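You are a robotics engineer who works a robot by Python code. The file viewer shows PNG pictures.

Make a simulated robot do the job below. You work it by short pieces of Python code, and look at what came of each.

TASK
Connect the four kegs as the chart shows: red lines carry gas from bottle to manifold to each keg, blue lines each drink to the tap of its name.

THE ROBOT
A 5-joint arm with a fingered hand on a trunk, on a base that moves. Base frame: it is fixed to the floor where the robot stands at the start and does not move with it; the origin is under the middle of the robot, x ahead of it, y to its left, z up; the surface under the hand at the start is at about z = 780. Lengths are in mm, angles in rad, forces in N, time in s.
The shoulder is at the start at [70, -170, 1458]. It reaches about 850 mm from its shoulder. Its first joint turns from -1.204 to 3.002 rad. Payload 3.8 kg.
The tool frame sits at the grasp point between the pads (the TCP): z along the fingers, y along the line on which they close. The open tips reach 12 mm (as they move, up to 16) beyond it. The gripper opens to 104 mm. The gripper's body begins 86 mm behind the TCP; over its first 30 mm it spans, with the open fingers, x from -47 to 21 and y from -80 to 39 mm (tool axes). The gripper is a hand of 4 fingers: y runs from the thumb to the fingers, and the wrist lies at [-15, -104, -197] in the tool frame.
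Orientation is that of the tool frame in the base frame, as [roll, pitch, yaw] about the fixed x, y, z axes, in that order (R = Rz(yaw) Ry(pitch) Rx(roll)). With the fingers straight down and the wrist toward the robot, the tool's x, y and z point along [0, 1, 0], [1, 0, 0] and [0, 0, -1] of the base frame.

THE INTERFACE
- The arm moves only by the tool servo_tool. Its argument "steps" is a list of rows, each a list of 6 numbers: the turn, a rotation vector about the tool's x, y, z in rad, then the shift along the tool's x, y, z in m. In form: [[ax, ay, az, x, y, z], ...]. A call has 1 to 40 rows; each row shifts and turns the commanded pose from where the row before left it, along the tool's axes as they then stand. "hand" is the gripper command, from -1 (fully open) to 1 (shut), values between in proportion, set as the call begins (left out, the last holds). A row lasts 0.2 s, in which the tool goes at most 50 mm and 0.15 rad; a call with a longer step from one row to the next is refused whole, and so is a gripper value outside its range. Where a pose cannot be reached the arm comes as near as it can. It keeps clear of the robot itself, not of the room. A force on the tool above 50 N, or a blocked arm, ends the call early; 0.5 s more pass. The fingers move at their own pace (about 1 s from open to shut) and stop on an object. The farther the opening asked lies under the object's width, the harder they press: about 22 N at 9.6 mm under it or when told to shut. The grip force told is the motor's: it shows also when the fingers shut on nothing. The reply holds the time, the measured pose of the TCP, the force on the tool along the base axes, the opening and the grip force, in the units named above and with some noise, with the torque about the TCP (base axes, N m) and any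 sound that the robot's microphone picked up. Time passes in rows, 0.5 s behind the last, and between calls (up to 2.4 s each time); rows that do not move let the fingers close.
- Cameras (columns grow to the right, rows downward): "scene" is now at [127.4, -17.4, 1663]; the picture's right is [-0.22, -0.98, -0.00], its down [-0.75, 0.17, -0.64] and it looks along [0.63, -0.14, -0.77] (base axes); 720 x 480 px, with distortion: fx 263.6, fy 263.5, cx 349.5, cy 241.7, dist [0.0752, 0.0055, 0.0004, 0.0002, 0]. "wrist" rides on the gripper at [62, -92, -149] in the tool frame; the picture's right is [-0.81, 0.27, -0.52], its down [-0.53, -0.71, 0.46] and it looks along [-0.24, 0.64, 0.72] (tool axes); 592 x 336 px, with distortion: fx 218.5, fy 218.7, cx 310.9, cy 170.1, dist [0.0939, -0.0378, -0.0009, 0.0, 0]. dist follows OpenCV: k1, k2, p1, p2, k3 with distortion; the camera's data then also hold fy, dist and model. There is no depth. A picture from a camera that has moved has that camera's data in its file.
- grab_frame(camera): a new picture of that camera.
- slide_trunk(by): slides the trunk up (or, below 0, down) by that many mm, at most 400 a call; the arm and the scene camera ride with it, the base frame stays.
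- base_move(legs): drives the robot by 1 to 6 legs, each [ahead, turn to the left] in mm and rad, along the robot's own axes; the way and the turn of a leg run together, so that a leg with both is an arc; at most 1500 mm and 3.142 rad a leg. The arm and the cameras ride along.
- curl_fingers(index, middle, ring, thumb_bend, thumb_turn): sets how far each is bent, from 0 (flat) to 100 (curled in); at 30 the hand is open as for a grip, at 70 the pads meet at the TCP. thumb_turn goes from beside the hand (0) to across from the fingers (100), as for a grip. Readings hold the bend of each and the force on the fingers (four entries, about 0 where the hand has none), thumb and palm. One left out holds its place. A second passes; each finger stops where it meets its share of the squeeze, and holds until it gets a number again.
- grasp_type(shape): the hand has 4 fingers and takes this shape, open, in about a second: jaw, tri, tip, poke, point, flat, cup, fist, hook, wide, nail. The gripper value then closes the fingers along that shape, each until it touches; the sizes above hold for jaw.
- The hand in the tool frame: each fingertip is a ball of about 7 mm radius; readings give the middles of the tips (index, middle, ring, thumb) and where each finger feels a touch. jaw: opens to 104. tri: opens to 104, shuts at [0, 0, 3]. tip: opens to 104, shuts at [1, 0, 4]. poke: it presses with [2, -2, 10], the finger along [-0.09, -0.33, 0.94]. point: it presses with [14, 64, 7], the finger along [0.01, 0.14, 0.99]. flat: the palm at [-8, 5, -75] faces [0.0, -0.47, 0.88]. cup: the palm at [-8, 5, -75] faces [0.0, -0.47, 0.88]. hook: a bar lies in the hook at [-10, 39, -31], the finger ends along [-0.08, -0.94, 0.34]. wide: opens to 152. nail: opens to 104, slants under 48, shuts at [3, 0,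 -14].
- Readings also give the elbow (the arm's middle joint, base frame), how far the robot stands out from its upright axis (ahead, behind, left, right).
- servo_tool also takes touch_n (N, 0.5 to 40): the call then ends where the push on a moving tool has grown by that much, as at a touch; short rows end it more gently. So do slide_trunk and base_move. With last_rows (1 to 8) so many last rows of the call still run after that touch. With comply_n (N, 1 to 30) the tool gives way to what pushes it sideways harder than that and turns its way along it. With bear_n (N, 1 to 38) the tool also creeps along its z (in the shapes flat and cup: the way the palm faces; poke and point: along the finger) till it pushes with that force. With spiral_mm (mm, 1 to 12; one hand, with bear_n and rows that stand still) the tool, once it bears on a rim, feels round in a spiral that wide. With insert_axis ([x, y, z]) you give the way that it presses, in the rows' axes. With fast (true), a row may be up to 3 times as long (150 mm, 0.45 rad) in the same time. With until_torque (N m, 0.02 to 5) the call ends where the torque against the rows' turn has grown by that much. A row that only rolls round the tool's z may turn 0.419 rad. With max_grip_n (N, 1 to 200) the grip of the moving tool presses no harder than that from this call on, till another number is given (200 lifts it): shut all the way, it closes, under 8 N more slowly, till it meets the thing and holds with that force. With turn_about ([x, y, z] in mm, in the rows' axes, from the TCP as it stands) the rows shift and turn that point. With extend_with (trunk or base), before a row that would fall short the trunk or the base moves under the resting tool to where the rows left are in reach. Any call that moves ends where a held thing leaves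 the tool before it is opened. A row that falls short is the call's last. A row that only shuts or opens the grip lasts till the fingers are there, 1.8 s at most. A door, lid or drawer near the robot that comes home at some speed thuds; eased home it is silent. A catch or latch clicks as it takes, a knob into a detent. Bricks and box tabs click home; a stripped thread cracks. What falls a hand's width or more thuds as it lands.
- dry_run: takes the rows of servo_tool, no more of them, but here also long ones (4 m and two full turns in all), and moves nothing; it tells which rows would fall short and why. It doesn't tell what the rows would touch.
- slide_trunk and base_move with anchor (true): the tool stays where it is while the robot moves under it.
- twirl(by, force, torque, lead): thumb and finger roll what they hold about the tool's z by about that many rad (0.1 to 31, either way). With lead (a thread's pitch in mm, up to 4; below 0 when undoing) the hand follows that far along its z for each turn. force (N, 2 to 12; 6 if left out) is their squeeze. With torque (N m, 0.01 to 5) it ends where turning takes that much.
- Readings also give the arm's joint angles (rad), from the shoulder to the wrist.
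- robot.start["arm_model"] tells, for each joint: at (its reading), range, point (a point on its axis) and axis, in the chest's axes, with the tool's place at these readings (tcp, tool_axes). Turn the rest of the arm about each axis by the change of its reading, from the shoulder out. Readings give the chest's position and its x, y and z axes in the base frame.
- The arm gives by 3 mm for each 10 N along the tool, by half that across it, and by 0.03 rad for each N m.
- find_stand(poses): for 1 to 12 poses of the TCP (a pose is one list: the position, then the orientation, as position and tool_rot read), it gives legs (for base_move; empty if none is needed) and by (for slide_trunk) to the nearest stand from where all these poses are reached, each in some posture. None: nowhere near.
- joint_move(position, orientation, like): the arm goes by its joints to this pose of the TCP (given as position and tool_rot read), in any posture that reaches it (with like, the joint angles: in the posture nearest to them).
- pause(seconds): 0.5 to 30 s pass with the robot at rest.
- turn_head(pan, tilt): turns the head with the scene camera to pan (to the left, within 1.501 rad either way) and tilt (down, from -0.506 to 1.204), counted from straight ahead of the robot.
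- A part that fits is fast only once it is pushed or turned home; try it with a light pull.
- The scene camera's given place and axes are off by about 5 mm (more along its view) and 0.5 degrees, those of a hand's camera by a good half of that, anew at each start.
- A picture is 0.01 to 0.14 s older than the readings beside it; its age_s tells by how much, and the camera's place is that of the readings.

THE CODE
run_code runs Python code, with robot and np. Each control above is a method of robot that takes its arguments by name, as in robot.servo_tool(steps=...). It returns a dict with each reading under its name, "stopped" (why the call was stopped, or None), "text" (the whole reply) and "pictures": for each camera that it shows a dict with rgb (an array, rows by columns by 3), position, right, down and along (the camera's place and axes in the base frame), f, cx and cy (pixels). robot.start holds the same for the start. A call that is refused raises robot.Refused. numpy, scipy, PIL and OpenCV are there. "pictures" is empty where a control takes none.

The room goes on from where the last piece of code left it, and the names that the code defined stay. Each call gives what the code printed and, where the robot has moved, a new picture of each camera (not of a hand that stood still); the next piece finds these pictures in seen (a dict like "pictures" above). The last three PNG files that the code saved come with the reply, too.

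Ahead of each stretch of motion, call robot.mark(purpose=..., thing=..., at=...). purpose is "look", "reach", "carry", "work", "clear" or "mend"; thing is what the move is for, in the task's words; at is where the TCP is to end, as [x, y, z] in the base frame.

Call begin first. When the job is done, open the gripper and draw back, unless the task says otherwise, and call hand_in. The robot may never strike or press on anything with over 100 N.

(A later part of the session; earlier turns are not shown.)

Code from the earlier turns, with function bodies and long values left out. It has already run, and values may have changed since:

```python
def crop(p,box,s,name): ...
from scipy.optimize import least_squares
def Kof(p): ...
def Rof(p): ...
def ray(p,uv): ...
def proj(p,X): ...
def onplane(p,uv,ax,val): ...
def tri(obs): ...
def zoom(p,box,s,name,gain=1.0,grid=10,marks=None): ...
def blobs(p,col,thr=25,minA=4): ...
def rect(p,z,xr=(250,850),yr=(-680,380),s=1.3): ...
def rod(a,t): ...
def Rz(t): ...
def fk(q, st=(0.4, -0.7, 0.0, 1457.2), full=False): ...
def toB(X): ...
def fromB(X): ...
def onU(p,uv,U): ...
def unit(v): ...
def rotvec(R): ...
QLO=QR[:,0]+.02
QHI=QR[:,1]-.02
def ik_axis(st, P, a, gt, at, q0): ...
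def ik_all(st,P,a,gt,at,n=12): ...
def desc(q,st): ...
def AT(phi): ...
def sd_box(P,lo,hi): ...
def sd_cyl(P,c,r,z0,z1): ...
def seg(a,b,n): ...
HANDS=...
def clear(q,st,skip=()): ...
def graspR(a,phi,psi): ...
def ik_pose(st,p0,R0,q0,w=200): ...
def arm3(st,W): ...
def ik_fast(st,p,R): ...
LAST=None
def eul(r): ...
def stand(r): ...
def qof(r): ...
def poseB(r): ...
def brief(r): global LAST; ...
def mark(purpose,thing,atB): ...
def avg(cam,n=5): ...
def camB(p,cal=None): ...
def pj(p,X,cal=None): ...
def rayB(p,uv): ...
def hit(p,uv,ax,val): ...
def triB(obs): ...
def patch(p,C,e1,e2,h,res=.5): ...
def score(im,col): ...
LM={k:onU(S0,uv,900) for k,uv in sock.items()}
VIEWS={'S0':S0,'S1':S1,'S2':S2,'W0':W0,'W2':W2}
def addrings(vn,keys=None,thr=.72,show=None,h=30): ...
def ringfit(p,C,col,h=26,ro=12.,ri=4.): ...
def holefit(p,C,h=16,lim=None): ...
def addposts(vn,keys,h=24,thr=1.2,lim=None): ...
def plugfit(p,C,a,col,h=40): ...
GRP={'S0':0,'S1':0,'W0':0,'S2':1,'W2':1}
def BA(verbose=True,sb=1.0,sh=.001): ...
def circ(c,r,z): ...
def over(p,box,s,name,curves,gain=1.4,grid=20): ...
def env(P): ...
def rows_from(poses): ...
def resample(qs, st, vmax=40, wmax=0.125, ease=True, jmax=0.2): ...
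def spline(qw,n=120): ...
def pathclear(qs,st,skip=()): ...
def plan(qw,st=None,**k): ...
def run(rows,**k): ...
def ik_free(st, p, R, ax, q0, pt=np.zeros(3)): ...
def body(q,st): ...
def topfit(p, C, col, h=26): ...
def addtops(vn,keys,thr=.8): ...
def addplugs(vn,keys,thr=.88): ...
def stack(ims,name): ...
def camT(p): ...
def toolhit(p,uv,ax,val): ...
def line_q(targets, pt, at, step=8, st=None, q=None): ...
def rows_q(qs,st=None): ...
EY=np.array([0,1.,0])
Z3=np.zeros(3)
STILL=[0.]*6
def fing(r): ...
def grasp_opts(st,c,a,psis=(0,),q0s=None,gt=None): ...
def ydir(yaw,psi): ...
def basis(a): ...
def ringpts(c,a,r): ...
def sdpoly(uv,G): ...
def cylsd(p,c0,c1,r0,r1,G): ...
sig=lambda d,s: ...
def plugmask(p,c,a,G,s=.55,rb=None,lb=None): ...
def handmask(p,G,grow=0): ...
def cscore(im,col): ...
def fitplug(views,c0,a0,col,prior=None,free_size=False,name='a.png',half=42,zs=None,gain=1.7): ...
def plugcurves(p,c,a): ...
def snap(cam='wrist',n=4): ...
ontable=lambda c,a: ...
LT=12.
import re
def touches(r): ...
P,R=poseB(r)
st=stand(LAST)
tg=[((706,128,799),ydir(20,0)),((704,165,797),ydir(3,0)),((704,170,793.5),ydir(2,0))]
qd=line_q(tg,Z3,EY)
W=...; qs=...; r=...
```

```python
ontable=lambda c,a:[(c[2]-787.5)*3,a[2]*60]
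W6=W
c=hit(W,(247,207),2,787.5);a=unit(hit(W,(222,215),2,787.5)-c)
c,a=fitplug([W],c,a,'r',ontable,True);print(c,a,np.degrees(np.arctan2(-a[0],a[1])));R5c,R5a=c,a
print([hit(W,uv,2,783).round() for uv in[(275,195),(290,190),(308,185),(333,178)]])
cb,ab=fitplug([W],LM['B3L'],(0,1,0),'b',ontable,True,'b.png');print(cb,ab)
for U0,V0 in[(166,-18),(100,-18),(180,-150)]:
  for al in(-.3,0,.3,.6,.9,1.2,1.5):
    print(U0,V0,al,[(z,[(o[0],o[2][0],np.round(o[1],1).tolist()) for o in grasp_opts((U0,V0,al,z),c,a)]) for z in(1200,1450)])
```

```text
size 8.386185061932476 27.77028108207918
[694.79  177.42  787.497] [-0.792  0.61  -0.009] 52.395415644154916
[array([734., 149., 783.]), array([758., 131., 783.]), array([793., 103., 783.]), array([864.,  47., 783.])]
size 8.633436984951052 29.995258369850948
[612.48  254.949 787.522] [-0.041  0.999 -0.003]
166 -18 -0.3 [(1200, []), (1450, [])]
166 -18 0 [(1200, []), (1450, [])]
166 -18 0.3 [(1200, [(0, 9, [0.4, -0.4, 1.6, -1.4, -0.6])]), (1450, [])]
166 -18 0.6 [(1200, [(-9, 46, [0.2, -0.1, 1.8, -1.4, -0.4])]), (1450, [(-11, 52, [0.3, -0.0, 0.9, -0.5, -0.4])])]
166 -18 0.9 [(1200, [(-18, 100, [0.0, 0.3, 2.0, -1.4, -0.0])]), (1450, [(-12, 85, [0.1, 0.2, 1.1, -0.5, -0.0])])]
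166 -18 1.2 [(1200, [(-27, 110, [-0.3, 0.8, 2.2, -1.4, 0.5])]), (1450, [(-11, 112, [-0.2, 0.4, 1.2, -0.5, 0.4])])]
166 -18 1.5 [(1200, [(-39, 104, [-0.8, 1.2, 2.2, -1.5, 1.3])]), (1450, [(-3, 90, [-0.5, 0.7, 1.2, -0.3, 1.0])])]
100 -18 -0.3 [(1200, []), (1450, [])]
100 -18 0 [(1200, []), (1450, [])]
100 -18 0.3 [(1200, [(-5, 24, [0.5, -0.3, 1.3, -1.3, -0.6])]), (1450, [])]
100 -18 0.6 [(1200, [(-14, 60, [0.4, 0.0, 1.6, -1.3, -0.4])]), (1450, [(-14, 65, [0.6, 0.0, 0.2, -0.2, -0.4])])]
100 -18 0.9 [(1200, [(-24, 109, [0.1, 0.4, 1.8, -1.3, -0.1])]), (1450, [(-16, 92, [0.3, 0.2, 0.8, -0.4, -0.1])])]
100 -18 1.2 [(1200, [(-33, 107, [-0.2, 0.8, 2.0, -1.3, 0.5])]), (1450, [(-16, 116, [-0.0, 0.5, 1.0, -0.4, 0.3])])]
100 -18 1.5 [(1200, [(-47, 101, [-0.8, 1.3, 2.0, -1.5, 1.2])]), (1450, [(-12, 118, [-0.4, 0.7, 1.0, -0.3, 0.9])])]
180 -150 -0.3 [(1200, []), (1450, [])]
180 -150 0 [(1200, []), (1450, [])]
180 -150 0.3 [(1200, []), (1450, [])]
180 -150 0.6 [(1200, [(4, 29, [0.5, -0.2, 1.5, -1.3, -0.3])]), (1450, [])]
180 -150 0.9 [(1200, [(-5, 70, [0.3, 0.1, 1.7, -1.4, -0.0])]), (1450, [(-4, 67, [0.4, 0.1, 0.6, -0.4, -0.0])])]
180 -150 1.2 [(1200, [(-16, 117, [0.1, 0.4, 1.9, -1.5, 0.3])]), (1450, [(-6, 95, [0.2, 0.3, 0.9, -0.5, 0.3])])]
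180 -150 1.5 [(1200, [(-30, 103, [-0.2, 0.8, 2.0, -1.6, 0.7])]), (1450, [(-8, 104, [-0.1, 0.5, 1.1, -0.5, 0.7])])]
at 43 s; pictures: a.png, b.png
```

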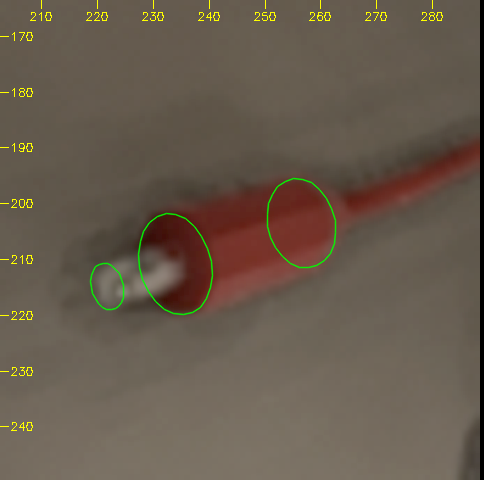

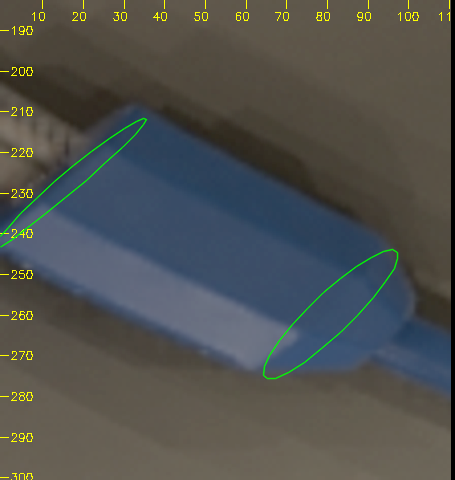

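```python
RBODY=8.4;LB=28.;UW=976.;UF=921.
ontable=lambda c,a:[(c[2]-788)*3,a[2]*60]
st=stand(LAST);GT=np.array([-1.5,-1,4.])
for al in(.35,.45,.55):
  for z in(1380,1420):
    s=(st[0],st[1],al,z)
    print(al,z,[(yaw,[(o[0],o[2][:2],np.round(o[1],2).tolist()) for o in grasp_opts(s,R5c,Rz(np.radians(yaw))@[0,1,0])]) for yaw in(52,42,35)])
    for phi in(-5,0):
        for q in ik_all(s,LM['bot']-[15,0,0],(1,0,0),GT,AT(phi),6): print('      ',phi,desc(q,s),clear(q,s))
```

```text
0.35 1380 [(52, [(-7, (16, 'self'), [0.32, -0.25, 1.02, -0.73, -0.59])]), (42, [(0, (19, 'self'), [0.33, -0.24, 1.01, -0.74, -0.38])]), (35, [(5, (20, 'self'), [0.33, -0.23, 1.01, -0.73, -0.23])])]
0.35 1420 [(52, [(-8, (28, 'self'), [0.39, -0.23, 0.75, -0.53, -0.58])]), (42, [(-1, (30, 'self'), [0.4, -0.22, 0.74, -0.54, -0.37])]), (35, [(4, (31, 'self'), [0.4, -0.21, 0.75, -0.53, -0.22])])]
0.45 1380 [(52, [(-8, (26, 'self'), [0.27, -0.17, 1.12, -0.76, -0.52])]), (42, [(-1, (29, 'self'), [0.28, -0.16, 1.11, -0.77, -0.3])]), (35, [(3, (30, 'self'), [0.28, -0.15, 1.12, -0.76, -0.15])])]
0.45 1420 [(52, [(-9, (32, 'self'), [0.33, -0.16, 0.89, -0.57, -0.51])]), (42, [(-2, (35, 'self'), [0.34, -0.15, 0.88, -0.59, -0.29])]), (35, [(3, (36, 'self'), [0.33, -0.14, 0.88, -0.58, -0.14])])]
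0.55 1380 [(52, [(-10, (39, 'self'), [0.22, -0.09, 1.21, -0.77, -0.43])]), (42, [(-3, (43, 'self'), [0.23, -0.08, 1.2, -0.79, -0.21])]), (35, [(2, (45, 'self'), [0.23, -0.07, 1.21, -0.79, -0.06])])]
0.55 1420 [(52, [(-10, (43, 'self'), [0.27, -0.09, 1.0, -0.6, -0.42])]), (42, [(-3, (46, 'self'), [0.28, -0.07, 0.99, -0.62, -0.2])]), (35, [(2, (47, 'self'), [0.27, -0.07, 0.99, -0.62, -0.05])])]
at 43 s; pictures: none, as the robot has not moved
```

```python
def ins_opts(s,P,a,at,gt=None):
    gt=GT if gt is None else gt;out=[]
    for q0 in([.9,.2,.9,-1.6,2.3],[.9,.6,1.2,-1.2,1.2],[.6,.3,1.2,-.5,-1.5],[.9,.1,.8,-1.4,-2.6],[.5,.3,1.4,-.6,1.5]):
        q,e=ik_axis(s,np.array(P,float),unit(a),gt,at,np.array(q0))
        if e<.3 and not any(np.abs(q-o).max()<.02 for o in out): out.append(q)
    return out
for al in(.55,.7,.85,1.0):
  for z in(1420,1480):
    s=(st[0],st[1],al,z)
    for phi in(-5,0,5):
        for q in ins_opts(s,LM['bot']-[14,0,0],(1,0,0),AT(phi)): print(al,z,phi,desc(q,s),clear(q,s))
```

```text
0.7 1420 5 q[ 1.12  0.13  0.6  -1.68  2.21] y[-0.   -0.81 -0.59] z[ 0.09  0.58 -0.81] wr[ 836.  224. 1315.] el[ 599.   67. 1301.] cam[ 917.  238. 1274.] (21, 'bottle', 18)
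0.7 1480 5 q[ 1.17  0.13  0.28 -1.4   2.21] y[-0.   -0.81 -0.59] z[ 0.09  0.59 -0.8 ] wr[ 836.  222. 1314.] el[ 602.   72. 1376.] cam[ 917.  237. 1274.] (21, 'bottle', 18)
0.85 1420 0 q[ 1.16  0.29  0.51 -1.76  2.15] y[-0.   -0.87 -0.49] z[ 0.    0.49 -0.87] wr[ 854.  249. 1319.] el[ 616.   92. 1316.] cam[ 931.  262. 1270.] (19, 'bottle', 18)
0.85 1420 5 q[ 1.04  0.28  0.74 -1.81  2.22] y[-0.   -0.87 -0.5 ] z[ 0.09  0.5  -0.86] wr[ 836.  247. 1317.] el[ 606.   82. 1281.] cam[ 917.  257. 1275.] (20, 'bottle', 18)
0.85 1480 5 q[ 1.03  0.27  0.56 -1.62  2.24] y[-0.   -0.86 -0.5 ] z[ 0.09  0.5  -0.86] wr[ 836.  246. 1317.] el[ 603.   84. 1336.] cam[ 917.  256. 1275.] (20, 'bottle', 18)
1.0 1420 -5 q[ 1.21  0.45  0.36 -1.79  2.09] y[-0.   -0.91 -0.41] z[-0.09  0.4  -0.91] wr[ 871.  270. 1319.] el[ 631.  118. 1339.] cam[ 944.  281. 1264.] (10, 'wall', 23)
1.0 1420 0 q[ 1.07  0.44  0.62 -1.88  2.16] y[ 0.   -0.92 -0.39] z[-0.    0.39 -0.92] wr[ 854.  274. 1318.] el[ 622.  109. 1300.] cam[ 931.  282. 1269.] (8, 'lwall', 26)
1.0 1420 5 q[ 0.98  0.44  0.8  -1.92  2.23] y[ 0.   -0.92 -0.39] z[ 0.09  0.39 -0.92] wr[ 836.  274. 1316.] el[ 615.  100. 1274.] cam[ 917.  279. 1273.] (9, 'lwall', 26)
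1.0 1480 0 q[ 1.09  0.42  0.39 -1.65  2.18] y[-0.   -0.92 -0.4 ] z[-0.    0.4  -0.92] wr[ 854.  272. 1318.] el[ 620.  115. 1362.] cam[ 931.  280. 1269.] (11, 'lwall', 26)
1.0 1480 5 q[ 0.96  0.42  0.64 -1.73  2.26] y[-0.   -0.92 -0.39] z[ 0.09  0.39 -0.92] wr[ 836.  274. 1316.] el[ 608.  102. 1326.] cam[ 917.  279. 1273.] (10, 'lwall', 26)
at 43 s; pictures: none, as the robot has not moved
```

```python
sN=(st[0],st[1],.85,1420)
for yaw in(52,40,33,28): print(yaw,[(o[0],o[2][:2],np.round(o[1],2).tolist()) for o in grasp_opts(sN,R5c,Rz(np.radians(yaw))@[0,1,0])])
qf=grasp_opts(sN,R5c+[0,0,45],Rz(np.radians(33))@[0,1,0])[0][1];q0=qof(LAST);print(q0,qf)
HANDS_OPEN=[((0,30,4),8),((5,42,-36),9),((0,-32,3),11)]
HANDS=HANDS[:16]+HANDS_OPEN;HP=np.array([h[0] for h in HANDS],float);HR=np.array([h[1] for h in HANDS]+[44,44],float)
for z in(1420,1440,1460):
    print(z,min(clear(q0,(st[0],st[1],a,z)) for a in np.linspace(1.39,.85,12)))
for dq in([-.1,0,.15,0,0],[-.05,-.1,.25,0,-.2],[-.1,-.1,.2,0,-.3],[-.15,-.1,.1,.2,-.3]):
    qi=q0+dq;print(dq,fk(qi,(st[0],st[1],1.39,1420))[0].round(),min(clear(qi,(st[0],st[1],a,1420)) for a in np.linspace(1.39,.85,12)))
```

```text
52 [(-12, (81, 'self'), [0.08, 0.16, 1.23, -0.65, -0.09])]
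40 [(-4, (83, 'self'), [0.09, 0.18, 1.22, -0.68, 0.17])]
33 [(0, (84, 'self'), [0.08, 0.18, 1.22, -0.68, 0.32])]
28 [(4, (85, 'self'), [0.08, 0.19, 1.22, -0.68, 0.43])]
[-0.195  0.775  1.862 -1.983  1.192] [ 0.044  0.202  1.432 -0.858  0.327]
1420 (3, 'kegL', 25)
1440 (23, 'kegL', 25)
1460 (35, 'lwall', 23)
[-0.1, 0, 0.15, 0, 0] [673. 151. 987.] (27, 'kegL', 25)
[-0.05, -0.1, 0.25, 0, -0.2] [624. 184. 990.] (47, 'lwall', 23)
[-0.1, -0.1, 0.2, 0, -0.3] [627. 149. 973.] (53, 'kegL', 26)
[-0.15, -0.1, 0.1, 0.2, -0.3] [643. 147. 935.] (23, 'kegL', 26)
at 43 s; pictures: none, as the robot has not moved
```

```python
mark('reach','red line for the CO2 bottle',R5c+[0,0,45])
r=robot.slide_trunk(by=162);brief(r)
r=robot.base_move(legs=[[0,-0.54]]);brief(r)
r=robot.turn_head(pan=-0.6,tilt=0.8)
r=robot.grasp_type(shape='tri');brief(r);fing(r)
S7=snap('scene');W7=snap();VIEWS['S7']=S7;VIEWS['W7']=W7;GRP['S7']=GRP['W7']=3
st=stand(LAST)
qf=grasp_opts(st,R5c+[0,0,40],Rz(np.radians(33))@[0,1,0])[0][1]
qs,rows=plan([qf]);print(len(rows),pathclear(qs,st),[fk(q,st)[0].round().tolist() for q in qs])
zoom(S7,(220,150,560,400),4,'a.png',1.3,20)
```

```text
t=45.6 stop=None P=[ 701.7  161.8 1003.2] F=[ 0.3 -0.4  0.2] T=[-0.03 -0.    0.  ] w=47.4 gf=0.1 q=[-0.195  0.775  1.862 -1.984  1.192] st=[ 164.924  -16.544    1.391 1438.7  ]
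t=47.7 stop=None P=[ 718.3 -138.7 1004.2] F=[0.1 0.1 0.2] T=[ 0.03  0.01 -0.01] w=47.7 gf=0.1 q=[-0.195  0.777  1.862 -1.984  1.192] st=[ 164.601  -16.384    0.852 1438.8  ]
t=50.0 stop=None P=[ 718.4 -138.8 1004.4] F=[ 0.1  0.2 -0.7] T=[-0.    0.01  0.02] w=94.5 gf=0.0 q=[-0.195  0.777  1.862 -1.984  1.192] st=[ 164.453  -16.806    0.853 1438.8  ]
   tips [[7.7, 55.0, 4.1], [-9.5, 53.2, 5.5], [-25.0, -6.7, -56.2], [0.2, -58.7, 2.1]] forces [0.0, 0.0, 0.0, 0.0, 0.0, 0.0] bend [32.0, 35.0, 95.0, 35.0, 98.0]
12 (-28, 'kegL', 26, 5) [[718.0, -138.0, 1004.0], [720.0, -126.0, 990.0], [723.0, -104.0, 966.0], [725.0, -80.0, 943.0], [725.0, -54.0, 922.0], [725.0, -26.0, 902.0], [723.0, 5.0, 884.0], [720.0, 37.0, 868.0], [716.0, 71.0, 854.0], [710.0, 107.0, 844.0], [703.0, 143.0, 836.0], [697.0, 168.0, 833.0], [695.0, 179.0, 831.0]]
at 51 s; pictures: scene, wrist, a.png
```

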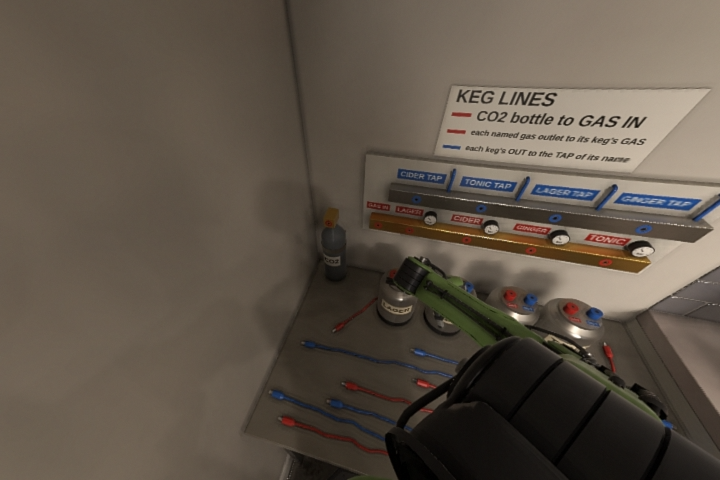

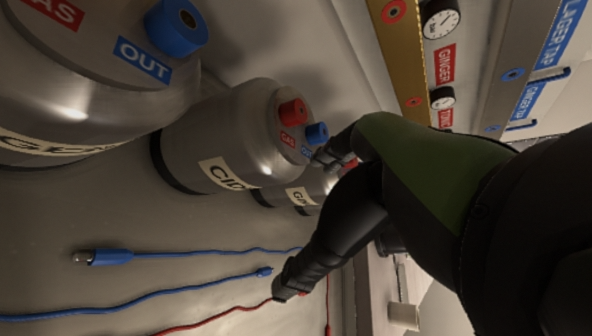

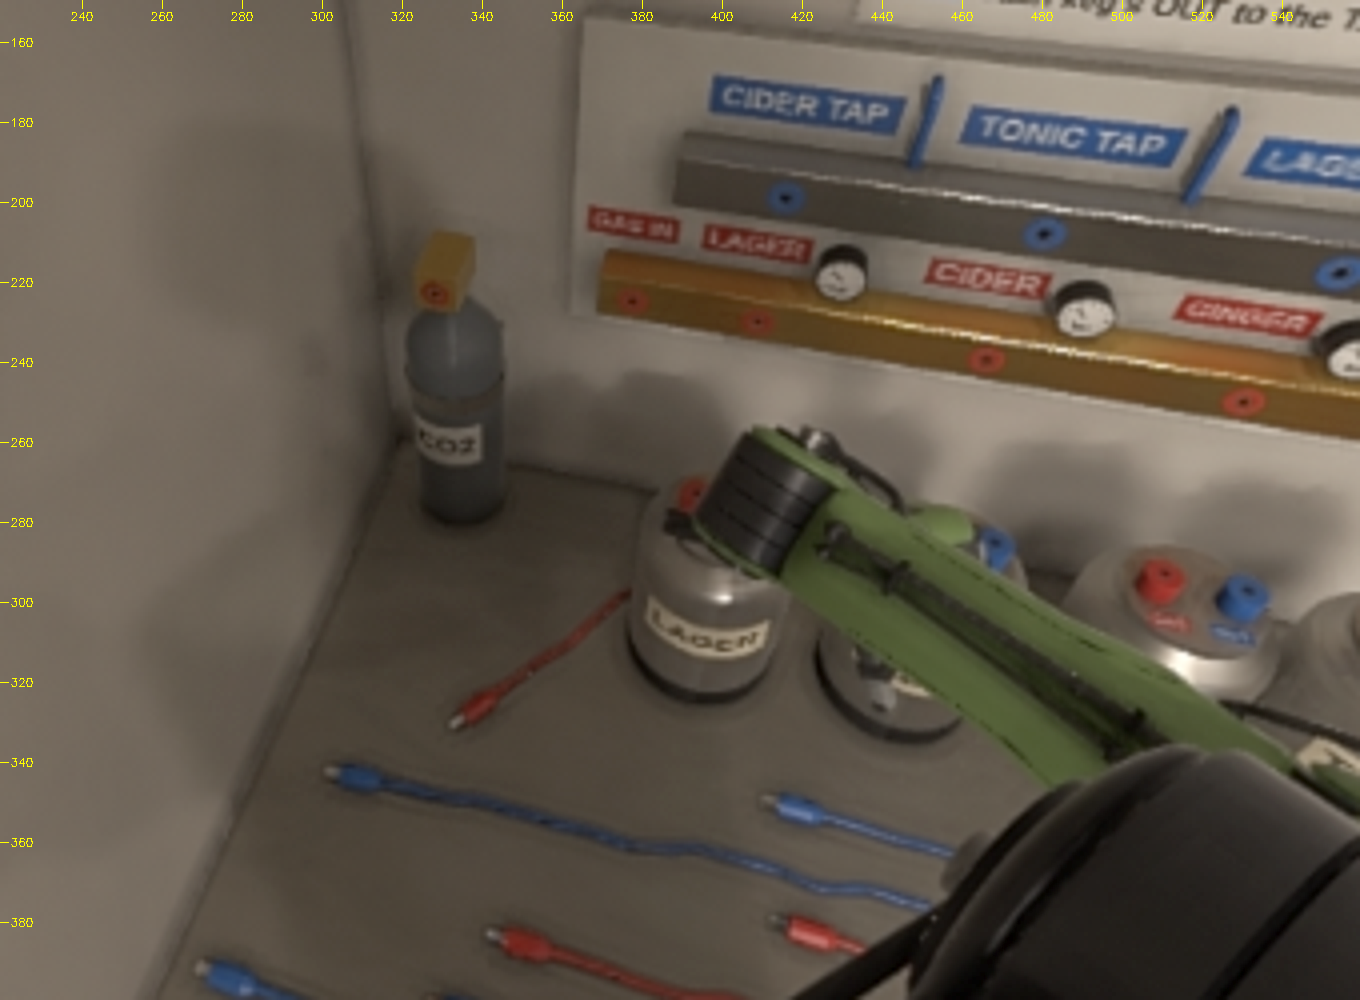

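```python
from scipy.optimize import minimize
EXTRA=[]  # extra obstacles: (points array, radius)
def dists(q,st,skip=()):
    P,r=body(q,st);D=env(P)
    Pc=(P-np.array([st[0],st[1],st[3]]))@Rz(st[2])
    D['self']=np.minimum(sd_box(Pc,(-120,-95,-300),(130,95,80)),sd_box(Pc,(-120,-85,-1400),(110,85,0)))+np.r_[[40]*4,[15]*5,[0]*len(HR)]
    for i,(X,rr) in enumerate(EXTRA): D[f'x{i}']=np.linalg.norm(P[:,None]-X[None],axis=-1).min(1)-rr
    return {k:d-r for k,d in D.items() if k not in skip}
def clear(q,st,skip=()):
    D=dists(q,st,skip);k=min(D,key=lambda k:D[k].min());return (round(float(D[k].min())),k,int(D[k].argmin()))
def bez(C,n):
    from scipy.special import comb
    t=np.linspace(0,1,n)[:,None];m=len(C)-1;return sum(comb(m,i)*t**i*(1-t)**(m-i)*C[i] for i in range(m+1))
def route(q0,q1,st,margin=35,nc=3,skip=(),init=None,extra=None,n=22):
    q0=np.array(q0);q1=np.array(q1);C0=np.linspace(q0,q1,nc+2)[1:-1] if init is None else np.array(init)
    dmin=lambda q:np.min(list(dists(q,st,skip).values()),0)
    t=np.linspace(0,1,n)[:,None];M=np.minimum(margin,np.minimum(dmin(q0)[None]+t*200,dmin(q1)[None]+(1-t)*200))
    def f(x):
        Q=bez(np.vstack([q0,x.reshape(-1,5),q1]),n);Dm=np.array([dmin(q) for q in Q]);P=np.array([fk(q,st)[0] for q in Q])
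        res=[np.maximum(0,M-Dm).ravel()*1.5,(np.diff(Q,axis=0)*[100,100,100,60,40]).ravel(),np.diff(P,axis=0).ravel()*.3]
        if extra: res.append(np.ravel(extra(Q,P)))
        return np.concatenate(res)
    lo=np.tile(QLO,nc);hi=np.tile(QHI,nc)
    x=least_squares(f,np.clip(C0.ravel(),lo+1e-3,hi-1e-3),bounds=(lo,hi),max_nfev=25,diff_step=1e-4).x
    return bez(np.vstack([q0,x.reshape(-1,5),q1]),120)
def show(qs,st): print(len(qs)-1,'rows',pathclear(qs,st),[fk(q,st)[0].round().astype(int).tolist() for q in qs[::2]])
ims=[addtops('W7',['kLo','kCg','kCo']),addrings('W7',['gC','gG','tL'],.75),addrings('S7',None,.78),addposts('S7',['kGg','kGo','kTg'],16)]
stack(ims,'a.png');PLZ=(788,.7);d,byv=BA(1)
qs=resample(route(qof(LAST),qf,st),st);show(qs,st)
if pathclear(qs,st)[0]>15:
    r=run(rows_q(qs),hand=0.05);fing(r)
    W=snap();S=snap('scene');c,a=fitplug([W],R5c,R5a,'r',ontable,name='b.png');print(c,a,R5c,R5a)
```

```text
cal [0.385 0.411 0.21 ] [ 1.451 -1.092 -4.184] [-0.136 -0.329  0.151] [ 2.259  0.334 -3.589]
sd  [0.056 0.073 0.054] [1.112 1.144 1.089] [0.065 0.072 0.06 ] [0.833 1.04  0.55 ]
G [[-0.4234, -0.0676, -0.0001], [0.0127, 0.2154, -0.0003], [0.3102, 0.6501, -0.0005], [0.0948, -0.8281, 0.0006]]
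{'S0': 0.14, 'S1': 0.16, 'S2': 0.12, 'S3': 0.1, 'S4': 0.11, 'S5': 0.1, 'S7': 0.06, 'W0': 0.16, 'W2': 0.18, 'W3': 0.23, 'W4': 0.1, 'W5': 0.12, 'W7': 0.11}
bot [ 881.7  258.3 1091.8] [2.2 1.4 1.6]
gC [ 920.  -166.8 1083.3] [1.3 0.9 0.9]
gG [ 919.1 -337.4 1083.2] [1.4 0.9 0.9]
gL [ 921.2    3.9 1083.2] [1.2 1.1 0.9]
gT [ 918.  -507.4 1083.3] [1.5 1.  0.9]
gasin [ 921.7  102.9 1083.3] [1.2 1.1 0.9]
kCg [ 822.1 -143.   991.2] [1.2 0.9 0.9]
kCo [ 821.7 -195.5  991.1] [1.2 0.9 0.9]
kGg [ 824.4 -308.6  991.1] [1.3 0.9 0.9]
kGo [ 824.  -360.7  991.1] [1.2 0.9 0.9]
kLg [812.5  26.2 991.2] [1.1 1.  0.9]
kLo [812.3 -25.7 991.1] [1.1 0.9 0.9]
kTg [ 821.3 -455.5  991.1] [1.3 1.  0.9]
kTo [ 820.7 -506.9  991.1] [1.3 1.4 0.9]
tC [ 921.     3.1 1203.3] [1.2 1.1 1. ]
tG [ 917.7 -507.4 1203.3] [1.5 1.  1. ]
tL [ 918.6 -337.3 1203.4] [1.4 0.9 1. ]
tT [ 919.9 -167.1 1203.3] [1.3 0.9 1. ]
13 rows (33, 'kegC', 25, 0) [[718, -138, 1004], [691, -106, 963], [661, -58, 915], [650, 0, 877], [661, 61, 852], [682, 120, 840], [695, 170, 833]]
t=56.1 stop=None P=[693.3 177.5 833. ] F=[-0.5  0.  -0.6] T=[ 0.01 -0.02  0.02] w=49.2 gf=0.1 q=[ 0.058  0.197  1.332 -0.775  0.325] st=[ 165.04   -18.243    0.853 1440.5  ]
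    ["joints allow a turn about the tool's z of: [0.0, 0.0]"]
   tips [[8.8, 31.0, 4.1], [-9.2, 32.3, 3.7], [-25.0, -6.7, -56.2], [-0.3, -33.5, 2.8]] forces [0.0, 0.1, 0.0, 0.1, 0.1, 0.2] bend [51.0, 51.0, 95.0, 51.0, 100.0]
[695.666 179.214 788.079] [-0.8    0.599 -0.003] [694.79  177.42  787.497] [-0.792  0.61  -0.009]
at 56 s; pictures: scene, wrist, a.png, b.png
```

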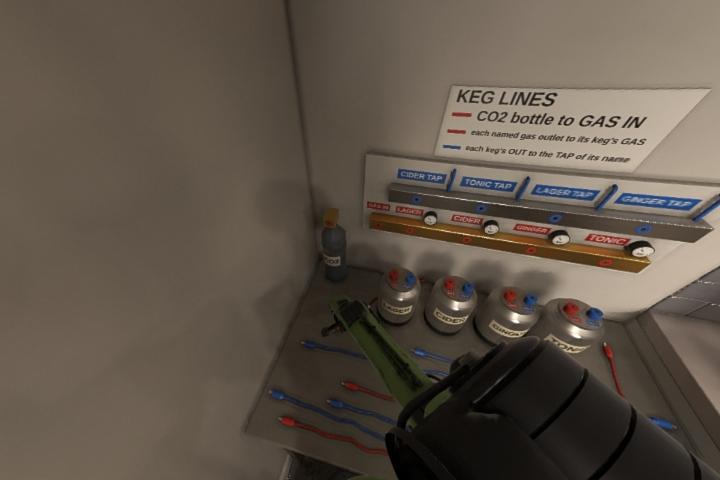

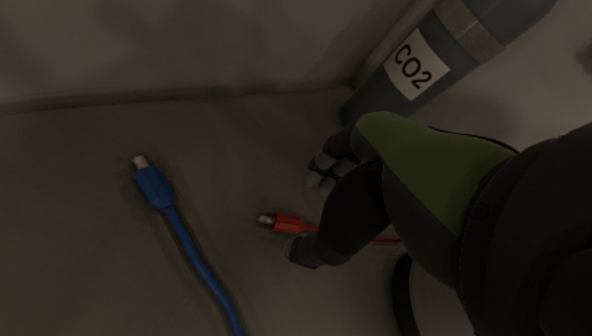

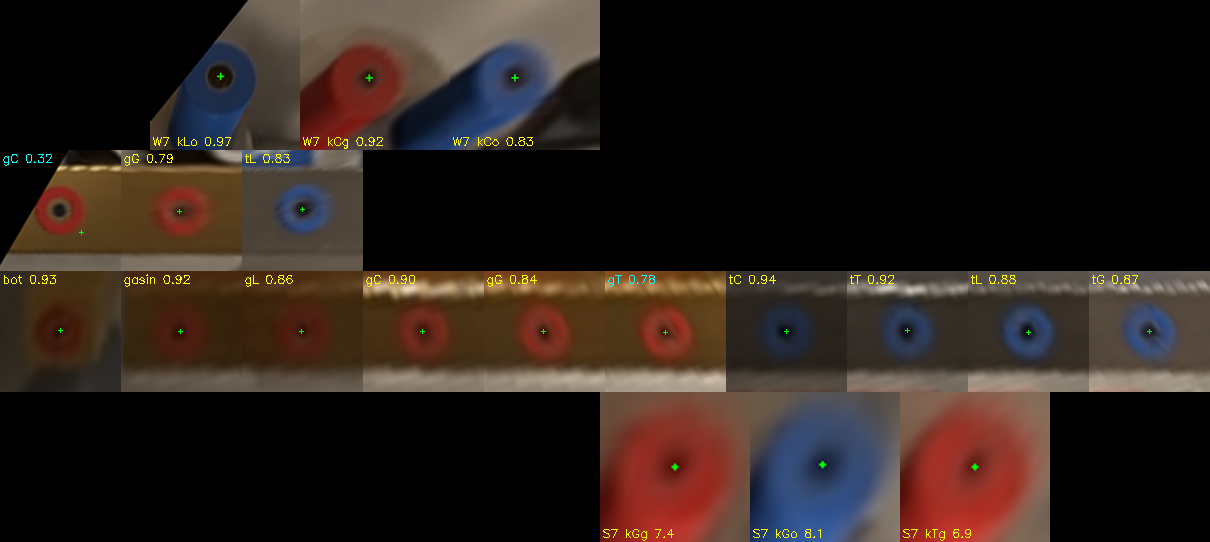

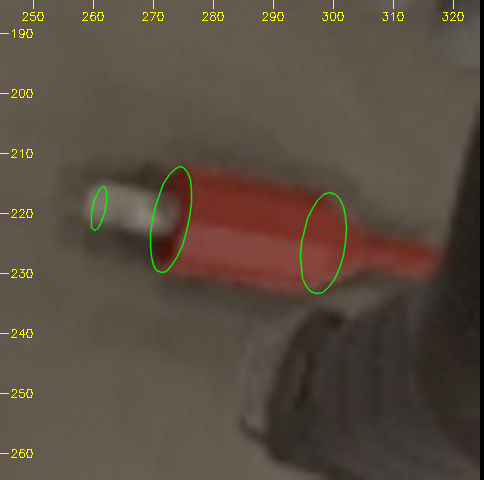

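```python
st=stand(LAST);R5c,R5a=c,a
yd=ydir(35,0);g=np.array([.5,-.5,5.])
qs=line_q([(R5c+[0,0,8],yd)],g,EY,13);qs=np.vstack([qs,line_q([(R5c+[0,0,-5],yd)],g,EY,2,q=qs[-1])[1:]])
mark('reach','red line for the CO2 bottle',R5c+[0,0,4])
r=run(rows_q(qs),hand=0.27,touch_n=2.5);fing(r);P,R=poseB(r);print(R.T,[None if t is None else (P+R@t).round(1) for t in touches(r)],'plug in tool',R.T@(R5c-P),R.T@R5a)
```

```text
t=59.2 stop=stopped in row 10: the force on the tool changed by as much as was asked; the commanded pose now lies on the row's line, as far along as the tool got P=[695.9 180.7 792.4] F=[-0.5 -0.2  1.6] T=[-0.01 -0.   -0.01] w=38.0 gf=0.0 q=[ 0.117  0.178  1.105 -0.599  0.279] st=[ 165.065  -18.442    0.853 1440.4  ]
    ['touch: [-, -, -, [4.0, -29.8, 12.4]]', "joints allow a turn about the tool's z of: [0.0, 0.0]", "stopped in row 10: the force on the tool changed by as much as was asked; the commanded pose now lies on the row's line, as far along as the tool got"]
   tips [[9.0, 26.7, 4.5], [-9.3, 26.4, 4.0], [-25.0, -6.7, -56.2], [-0.3, -26.9, 2.4]] forces [0.0, 0.0, 0.0, 0.1, 0.8, 0.0] bend [56.0, 55.0, 95.0, 55.0, 100.0]
[[-0.57   0.822 -0.012]
 [ 0.822  0.57   0.003]
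 [ 0.009 -0.008 -1.   ]] [None, None, None, array([669.3, 166.9, 779.9])] plug in tool [-1.025 -1.064  4.331] [ 0.949 -0.316 -0.009]
at 59 s; pictures: scene, wrist
```

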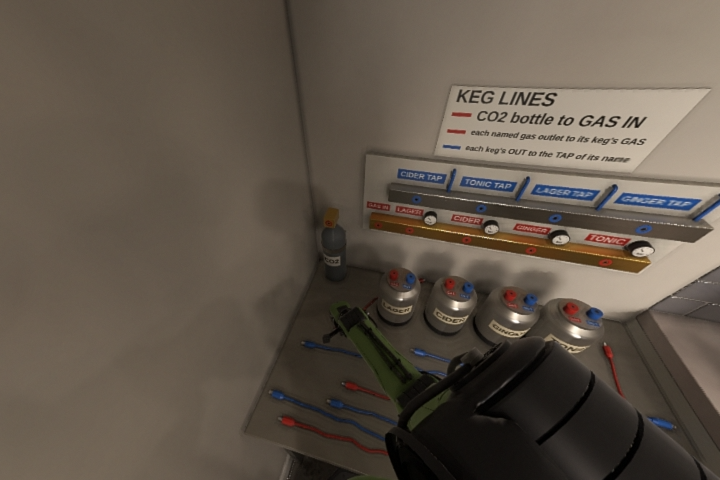

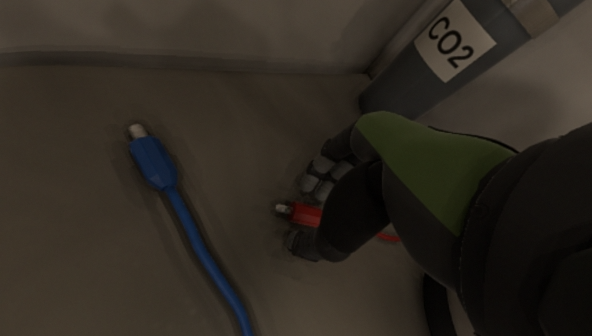

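```python
def intool(p,c,a): P,R=p['pose'];return R.T@(c-P),R.T@a
def angs(at): return 'phi %.1f skew %.1f'%(np.degrees(np.arctan2(at[2],at[0])),np.degrees(np.arcsin(at[1])))
r=run([[0,0,0,-.002,0,0]]+[STILL]*4,hand=1,max_grip_n=200);fing(r)
W=snap();P,R=W['pose'];c,a=fitplug([W],P+R@[1,-1,4],R[:,0],'r',ontable,zs=9,half=32);print(*intool(W,c,a),angs(intool(W,c,a)[1]))
```

```text
t=60.7 stop=None P=[698.3 179.6 792.1] F=[0.5 1.1 1.8] T=[-0.04  0.05 -0.01] w=11.7 gf=14.8 q=[ 0.115  0.182  1.107 -0.597  0.281] st=[ 164.953  -18.355    0.853 1440.5  ]
    ['mean force: [-0.28, 0.24, 1.32]', 'touch: [[7.7, 4.2, 5.4], -, -, [2.4, -16.1, 7.8]]', "joints allow a turn about the tool's z of: [0.0, 0.0]"]
   tips [[8.7, 8.2, 5.0], [-8.8, 13.0, 3.8], [-25.0, -6.7, -56.2], [0.2, -18.8, 2.5]] forces [1.4, 0.1, 0.1, 0.0, 1.7, 0.0] bend [68.0, 65.0, 95.0, 63.0, 100.0]
[ 2.036 -3.414  4.044] [ 0.959 -0.284 -0.012] phi -0.7 skew -16.5
at 61 s; pictures: scene, wrist, a.png
```

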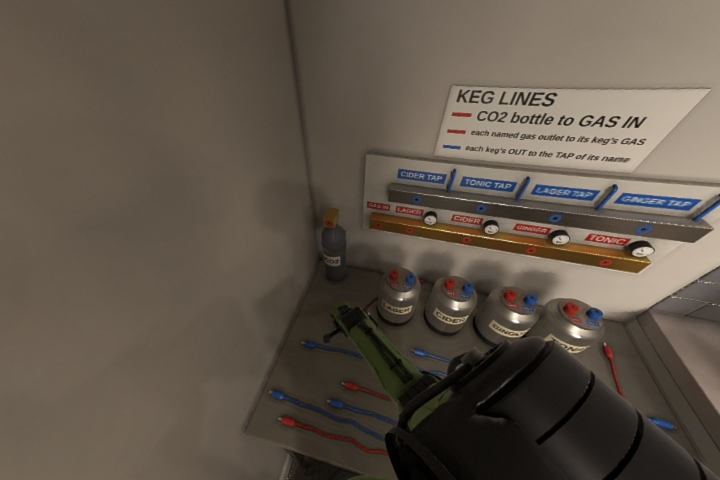

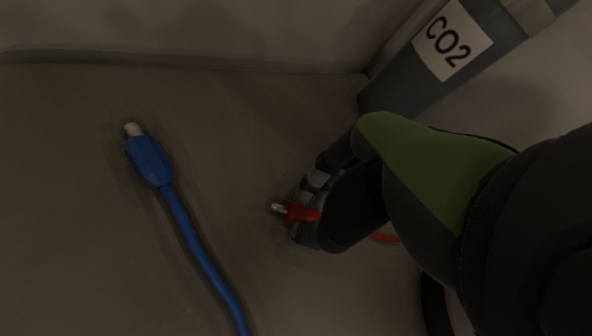

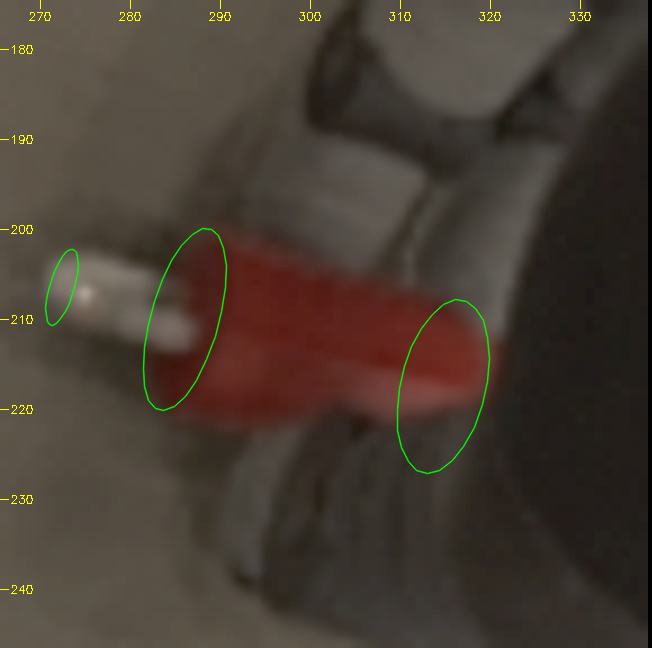

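```python
r=robot.pause(seconds=1.0);brief(r);fing(r)
W=snap();P,R=W['pose'];c,a=fitplug([W],c,a,'r',ontable,zs=9,half=32);print(*intool(W,c,a),angs(intool(W,c,a)[1]))
```

```text
t=61.7 stop=None P=[698.2 179.1 791.6] F=[-0.6 -0.1  0.1] T=[-0.03  0.01  0.01] w=9.4 gf=14.9 q=[ 0.115  0.182  1.107 -0.595  0.281] st=[ 165.065  -18.442    0.853 1440.5  ]
    ['mean force: [-0.16, 0.1, 0.76]', 'touch: [[8.8, 5.3, 4.4], [-8.5, 7.0, 3.5], -, [0.3, -10.6, 3.4]]']
   tips [[8.1, 8.5, 4.2], [-9.1, 11.2, 4.5], [-24.8, -5.2, -63.9], [0.0, -15.5, 3.0]] forces [7.1, 8.4, 0.0, 0.0, 14.3, 0.1] bend [68.0, 67.0, 100.0, 64.0, 100.0]
[ 2.336 -1.783  3.545] [ 0.984 -0.175 -0.012] phi -0.7 skew -10.1
at 62 s; pictures: scene, wrist, a.png
```

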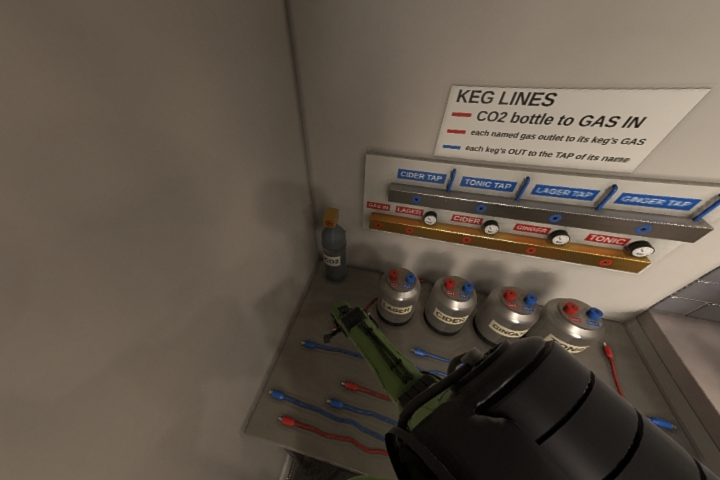

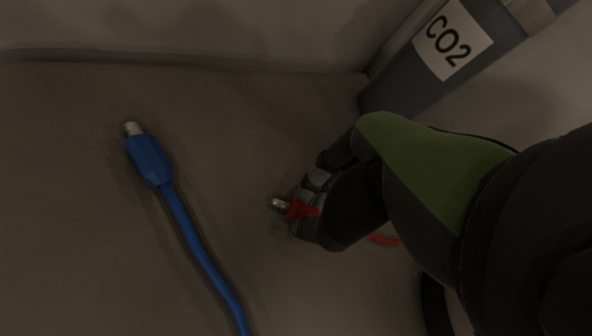

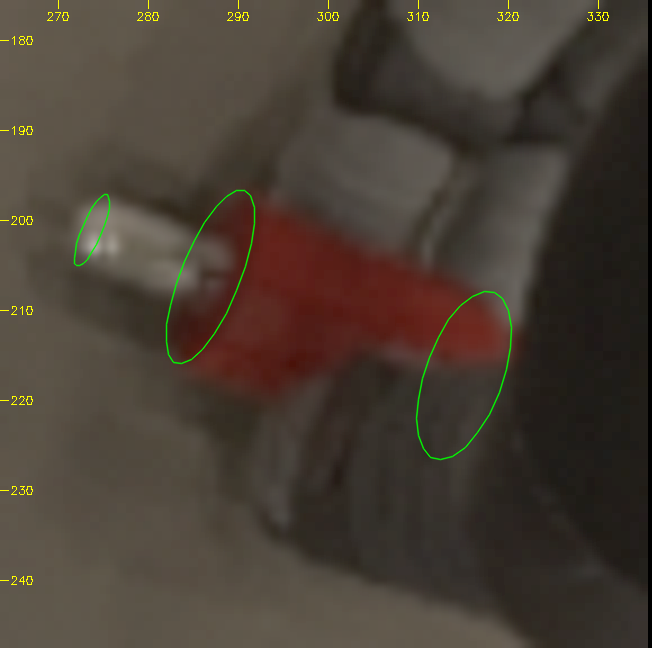

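```python
HANDS=HANDS[:16];HP=np.array([h[0] for h in HANDS],float);HR=np.array([h[1] for h in HANDS]+[44,44],float)
st=stand(LAST);gt=np.array([2.3,-2,3.7])
def ATs(phi,sk): return np.array([np.cos(np.radians(phi))*np.cos(np.radians(sk)),np.sin(np.radians(sk)),np.sin(np.radians(phi))*np.cos(np.radians(sk))])
for al,z in[(.853,1440),(.853,1400),(.95,1420),(.7,1420)]:
  s=(st[0],st[1],al,z)
  for sk in(-8,0,8,15):
    for q in ins_opts(s,LM['bot']-[14,0,0],(1,0,0),ATs(0,sk),gt): print(al,z,sk,desc(q,s),clear(q,s))
```

```text
0.853 1440 0 q[ 1.14  0.28  0.47 -1.7   2.16] y[ 0.   -0.88 -0.48] z[ 0.    0.48 -0.88] wr[ 850.  251. 1317.] el[ 613.   93. 1331.] cam[ 927.  263. 1269.] (19, 'bottle', 18)
0.853 1440 8 q[ 1.02  0.29  0.71 -1.75  2.06] y[ 0.14 -0.86 -0.49] z[-0.    0.5  -0.87] wr[ 836.  245. 1315.] el[ 604.   80. 1296.] cam[ 914.  267. 1273.] (18, 'bottle', 18)
0.853 1440 15 q[ 0.95  0.29  0.85 -1.74  1.97] y[ 0.26 -0.83 -0.49] z[-0.    0.51 -0.86] wr[ 824.  238. 1313.] el[ 597.   70. 1274.] cam[ 902.  269. 1275.] (16, 'bottle', 18)
0.853 1400 -8 q[ 1.33  0.29  0.22 -1.7   2.25] y[-0.14 -0.87 -0.48] z[-0.    0.48 -0.88] wr[ 865.  252. 1318.] el[ 625.  101. 1351.] cam[ 939.  255. 1265.] (15, 'wall', 23)
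0.853 1400 0 q[ 1.15  0.29  0.59 -1.84  2.15] y[-0.   -0.88 -0.48] z[-0.    0.48 -0.88] wr[ 850.  251. 1317.] el[ 615.   91. 1294.] cam[ 927.  263. 1269.] (19, 'bottle', 18)
0.853 1400 8 q[ 1.05  0.3   0.79 -1.86  2.05] y[ 0.14 -0.86 -0.49] z[-0.    0.5  -0.87] wr[ 836.  244. 1315.] el[ 608.   81. 1264.] cam[ 914.  267. 1273.] (18, 'bottle', 18)
0.853 1400 15 q[ 0.98  0.3   0.92 -1.85  1.96] y[ 0.26 -0.83 -0.49] z[-0.    0.51 -0.86] wr[ 824.  237. 1313.] el[ 603.   72. 1244.] cam[ 902.  269. 1275.] (16, 'bottle', 18)
0.95 1420 -8 q[ 1.23  0.39  0.34 -1.77  2.26] y[-0.14 -0.9  -0.42] z[ 0.    0.42 -0.91] wr[ 865.  268. 1318.] el[ 626.  114. 1342.] cam[ 939.  267. 1264.] (14, 'lwall', 26)
0.95 1420 0 q[ 1.09  0.39  0.62 -1.86  2.16] y[ 0.   -0.91 -0.42] z[ 0.    0.42 -0.91] wr[ 850.  267. 1317.] el[ 618.  103. 1300.] cam[ 927.  276. 1268.] (16, 'lwall', 26)
0.95 1420 8 q[ 0.99  0.39  0.8  -1.87  2.06] y[ 0.14 -0.89 -0.42] z[-0.    0.43 -0.9 ] wr[ 836.  262. 1316.] el[ 611.   91. 1274.] cam[ 914.  281. 1271.] (16, 'bottle', 18)
0.95 1420 15 q[ 0.93  0.4   0.92 -1.86  1.97] y[ 0.26 -0.87 -0.42] z[-0.    0.44 -0.9 ] wr[ 824.  256. 1314.] el[ 607.   81. 1256.] cam[ 902.  284. 1274.] (15, 'bottle', 18)
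0.7 1420 8 q[ 1.11  0.14  0.61 -1.66  2.04] y[ 0.14 -0.8  -0.58] z[ 0.    0.58 -0.81] wr[ 836.  221. 1313.] el[ 598.   65. 1298.] cam[ 914.  248. 1273.] (19, 'bottle', 18)
0.7 1420 15 q[ 1.02  0.14  0.78 -1.67  1.95] y[ 0.26 -0.77 -0.58] z[ 0.   0.6 -0.8] wr[ 824.  213. 1309.] el[ 590.   56. 1271.] cam[ 902.  248. 1275.] (17, 'bottle', 18)
at 62 s; pictures: none, as the robot has not moved
```

```python
mark('work','red line for the CO2 bottle',poseB(LAST)[0])
r=robot.curl_fingers(index=68,middle=80);brief(r);fing(r)
W=snap();P,R=W['pose'];c,a=fitplug([W],c,a,'r',ontable,zs=9,half=32);print(*intool(W,c,a),angs(intool(W,c,a)[1]))
```

```text
t=62.5 stop=None P=[699.4 179.8 793.5] F=[1.4 1.4 3. ] T=[ 0.03 -0.02  0.04] w=11.1 gf=15.2 q=[ 0.115  0.182  1.11  -0.595  0.281] st=[ 164.854  -18.368    0.853 1440.5  ]
    ['mean force: [0.28, 0.36, 1.67]', 'touch: [[5.8, 10.2, 7.1], [-8.6, 7.0, 3.2], -, [2.8, -7.7, 3.1]]']
   tips [[4.4, 12.3, 4.8], [-12.1, 11.4, 2.5], [-25.0, -5.4, -65.0], [2.3, -13.2, 2.6]] forces [8.6, 7.7, 0.0, 0.0, 13.0, 0.0] bend [64.0, 68.0, 100.0, 65.0, 100.0]
[ 3.361 -1.984  5.433] [ 0.996  0.084 -0.01 ] phi -0.6 skew 4.8
at 63 s; pictures: scene, wrist, a.png
```

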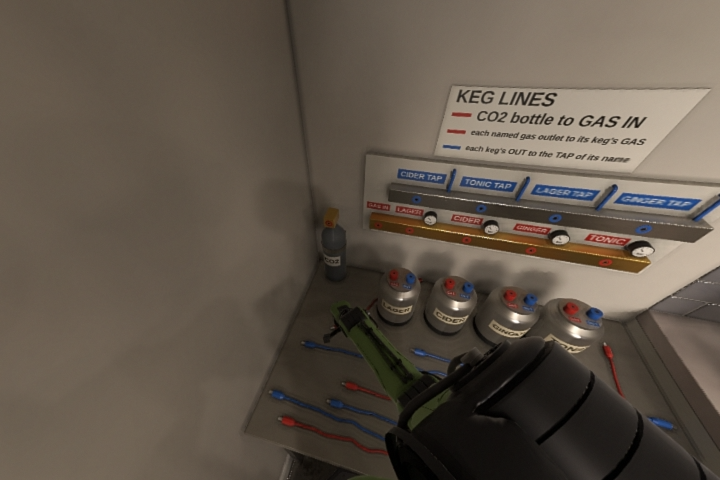

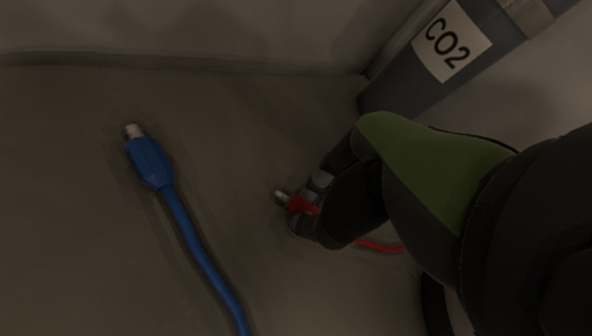

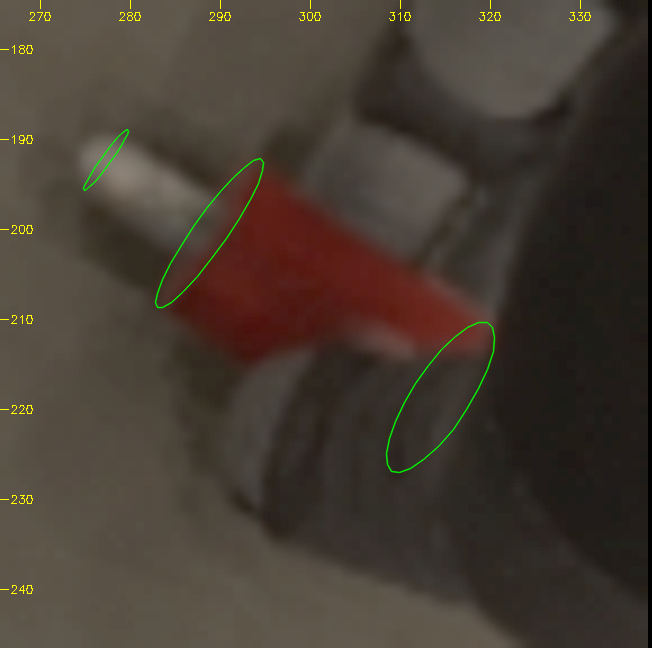

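```python
st=stand(LAST);gt=np.array([3.3,-.5,4.]);at=ATs(0,5);EU=np.array([1.,0,0])
def tipt(): return gt+at*(LB/2+LT)
qpre=ins_opts(st,LM['bot']-[28,0,0],EU,at,tipt())[0];print(desc(qpre,st),clear(qpre,st))
qd=route(qof(LAST),qpre,st,skip=('table',));qs=resample(qd,st,vmax=30,wmax=.11);show(qs,st)
print([np.round(fk(q,st)[1]@at,1).tolist() for q in qs[::2]])
```

```text
q[ 0.91  0.25  0.96 -1.93  2.15] y[ 0.09 -0.88 -0.47] z[-0.    0.47 -0.88] wr[ 800.  253. 1317.] el[ 584.   76. 1261.] cam[ 878.  271. 1272.] (30, 'lwall', 26)
22 rows (30, 'lwall', 26, 22) [[699, 179, 794], [714, 189, 810], [731, 201, 834], [747, 211, 859], [761, 220, 886], [774, 228, 914], [786, 235, 944], [797, 240, 975], [807, 245, 1008], [815, 249, 1041], [822, 253, 1077], [824, 256, 1095]]
[[-0.5, 0.9, -0.0], [-0.4, 0.9, 0.0], [-0.2, 1.0, 0.1], [0.0, 1.0, 0.1], [0.2, 1.0, 0.1], [0.4, 0.9, 0.1], [0.6, 0.8, 0.1], [0.7, 0.7, 0.1], [0.9, 0.5, 0.0], [1.0, 0.3, 0.0], [1.0, 0.1, 0.0], [1.0, -0.0, -0.0]]
at 63 s; pictures: none, as the robot has not moved
```

```python
mark('carry','red line for the CO2 bottle',fk(qpre,st)[0])
r=run(rows_q(qs[:7]));fing(r)
def handprior(p,wz=1.5):
    P,R=p['pose'];T=touches(LAST)
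    def pr(c,a):
        g=R.T@(c-P);t=R.T@a;out=[]
        for i in(0,1,3):
            if T and T[i] is not None:
                d=T[i]-g;d=d-t*(d@t);out.append((np.linalg.norm(d)-8.2)*.5)
        return out+[0]
    return pr
W=snap();S=snap('scene');P,R=W['pose'];c,a=fitplug([W],P+R@gt,R@at,'r',handprior(W),zs=9,half=32);print(*intool(W,c,a),angs(intool(W,c,a)[1]))
```

```text
t=64.2 stop=None P=[747.3 210.9 857.2] F=[-0.4  0.1  0. ] T=[0.   0.   0.06] w=10.6 gf=13.7 q=[ 0.342  0.215  1.079 -1.03   0.773] st=[ 165.35   -18.304    0.853 1440.5  ]
    ['touch: [[5.0, 7.5, 5.2], [-10.1, 5.8, 2.1], -, [2.6, -8.3, 3.4]]', "joints allow a turn about the tool's z of: [0.0, 0.0]"]
   tips [[4.4, 12.3, 4.8], [-11.5, 10.2, 2.8], [-25.0, -5.4, -65.0], [2.3, -13.2, 2.6]] forces [6.4, 7.8, 0.1, 0.0, 13.5, 0.0] bend [64.0, 68.0, 100.0, 65.0, 100.0]
[ 1.672 -0.609  4.55 ] [0.935 0.193 0.297] phi 17.6 skew 11.1
at 64 s; pictures: scene, wrist, a.png
```

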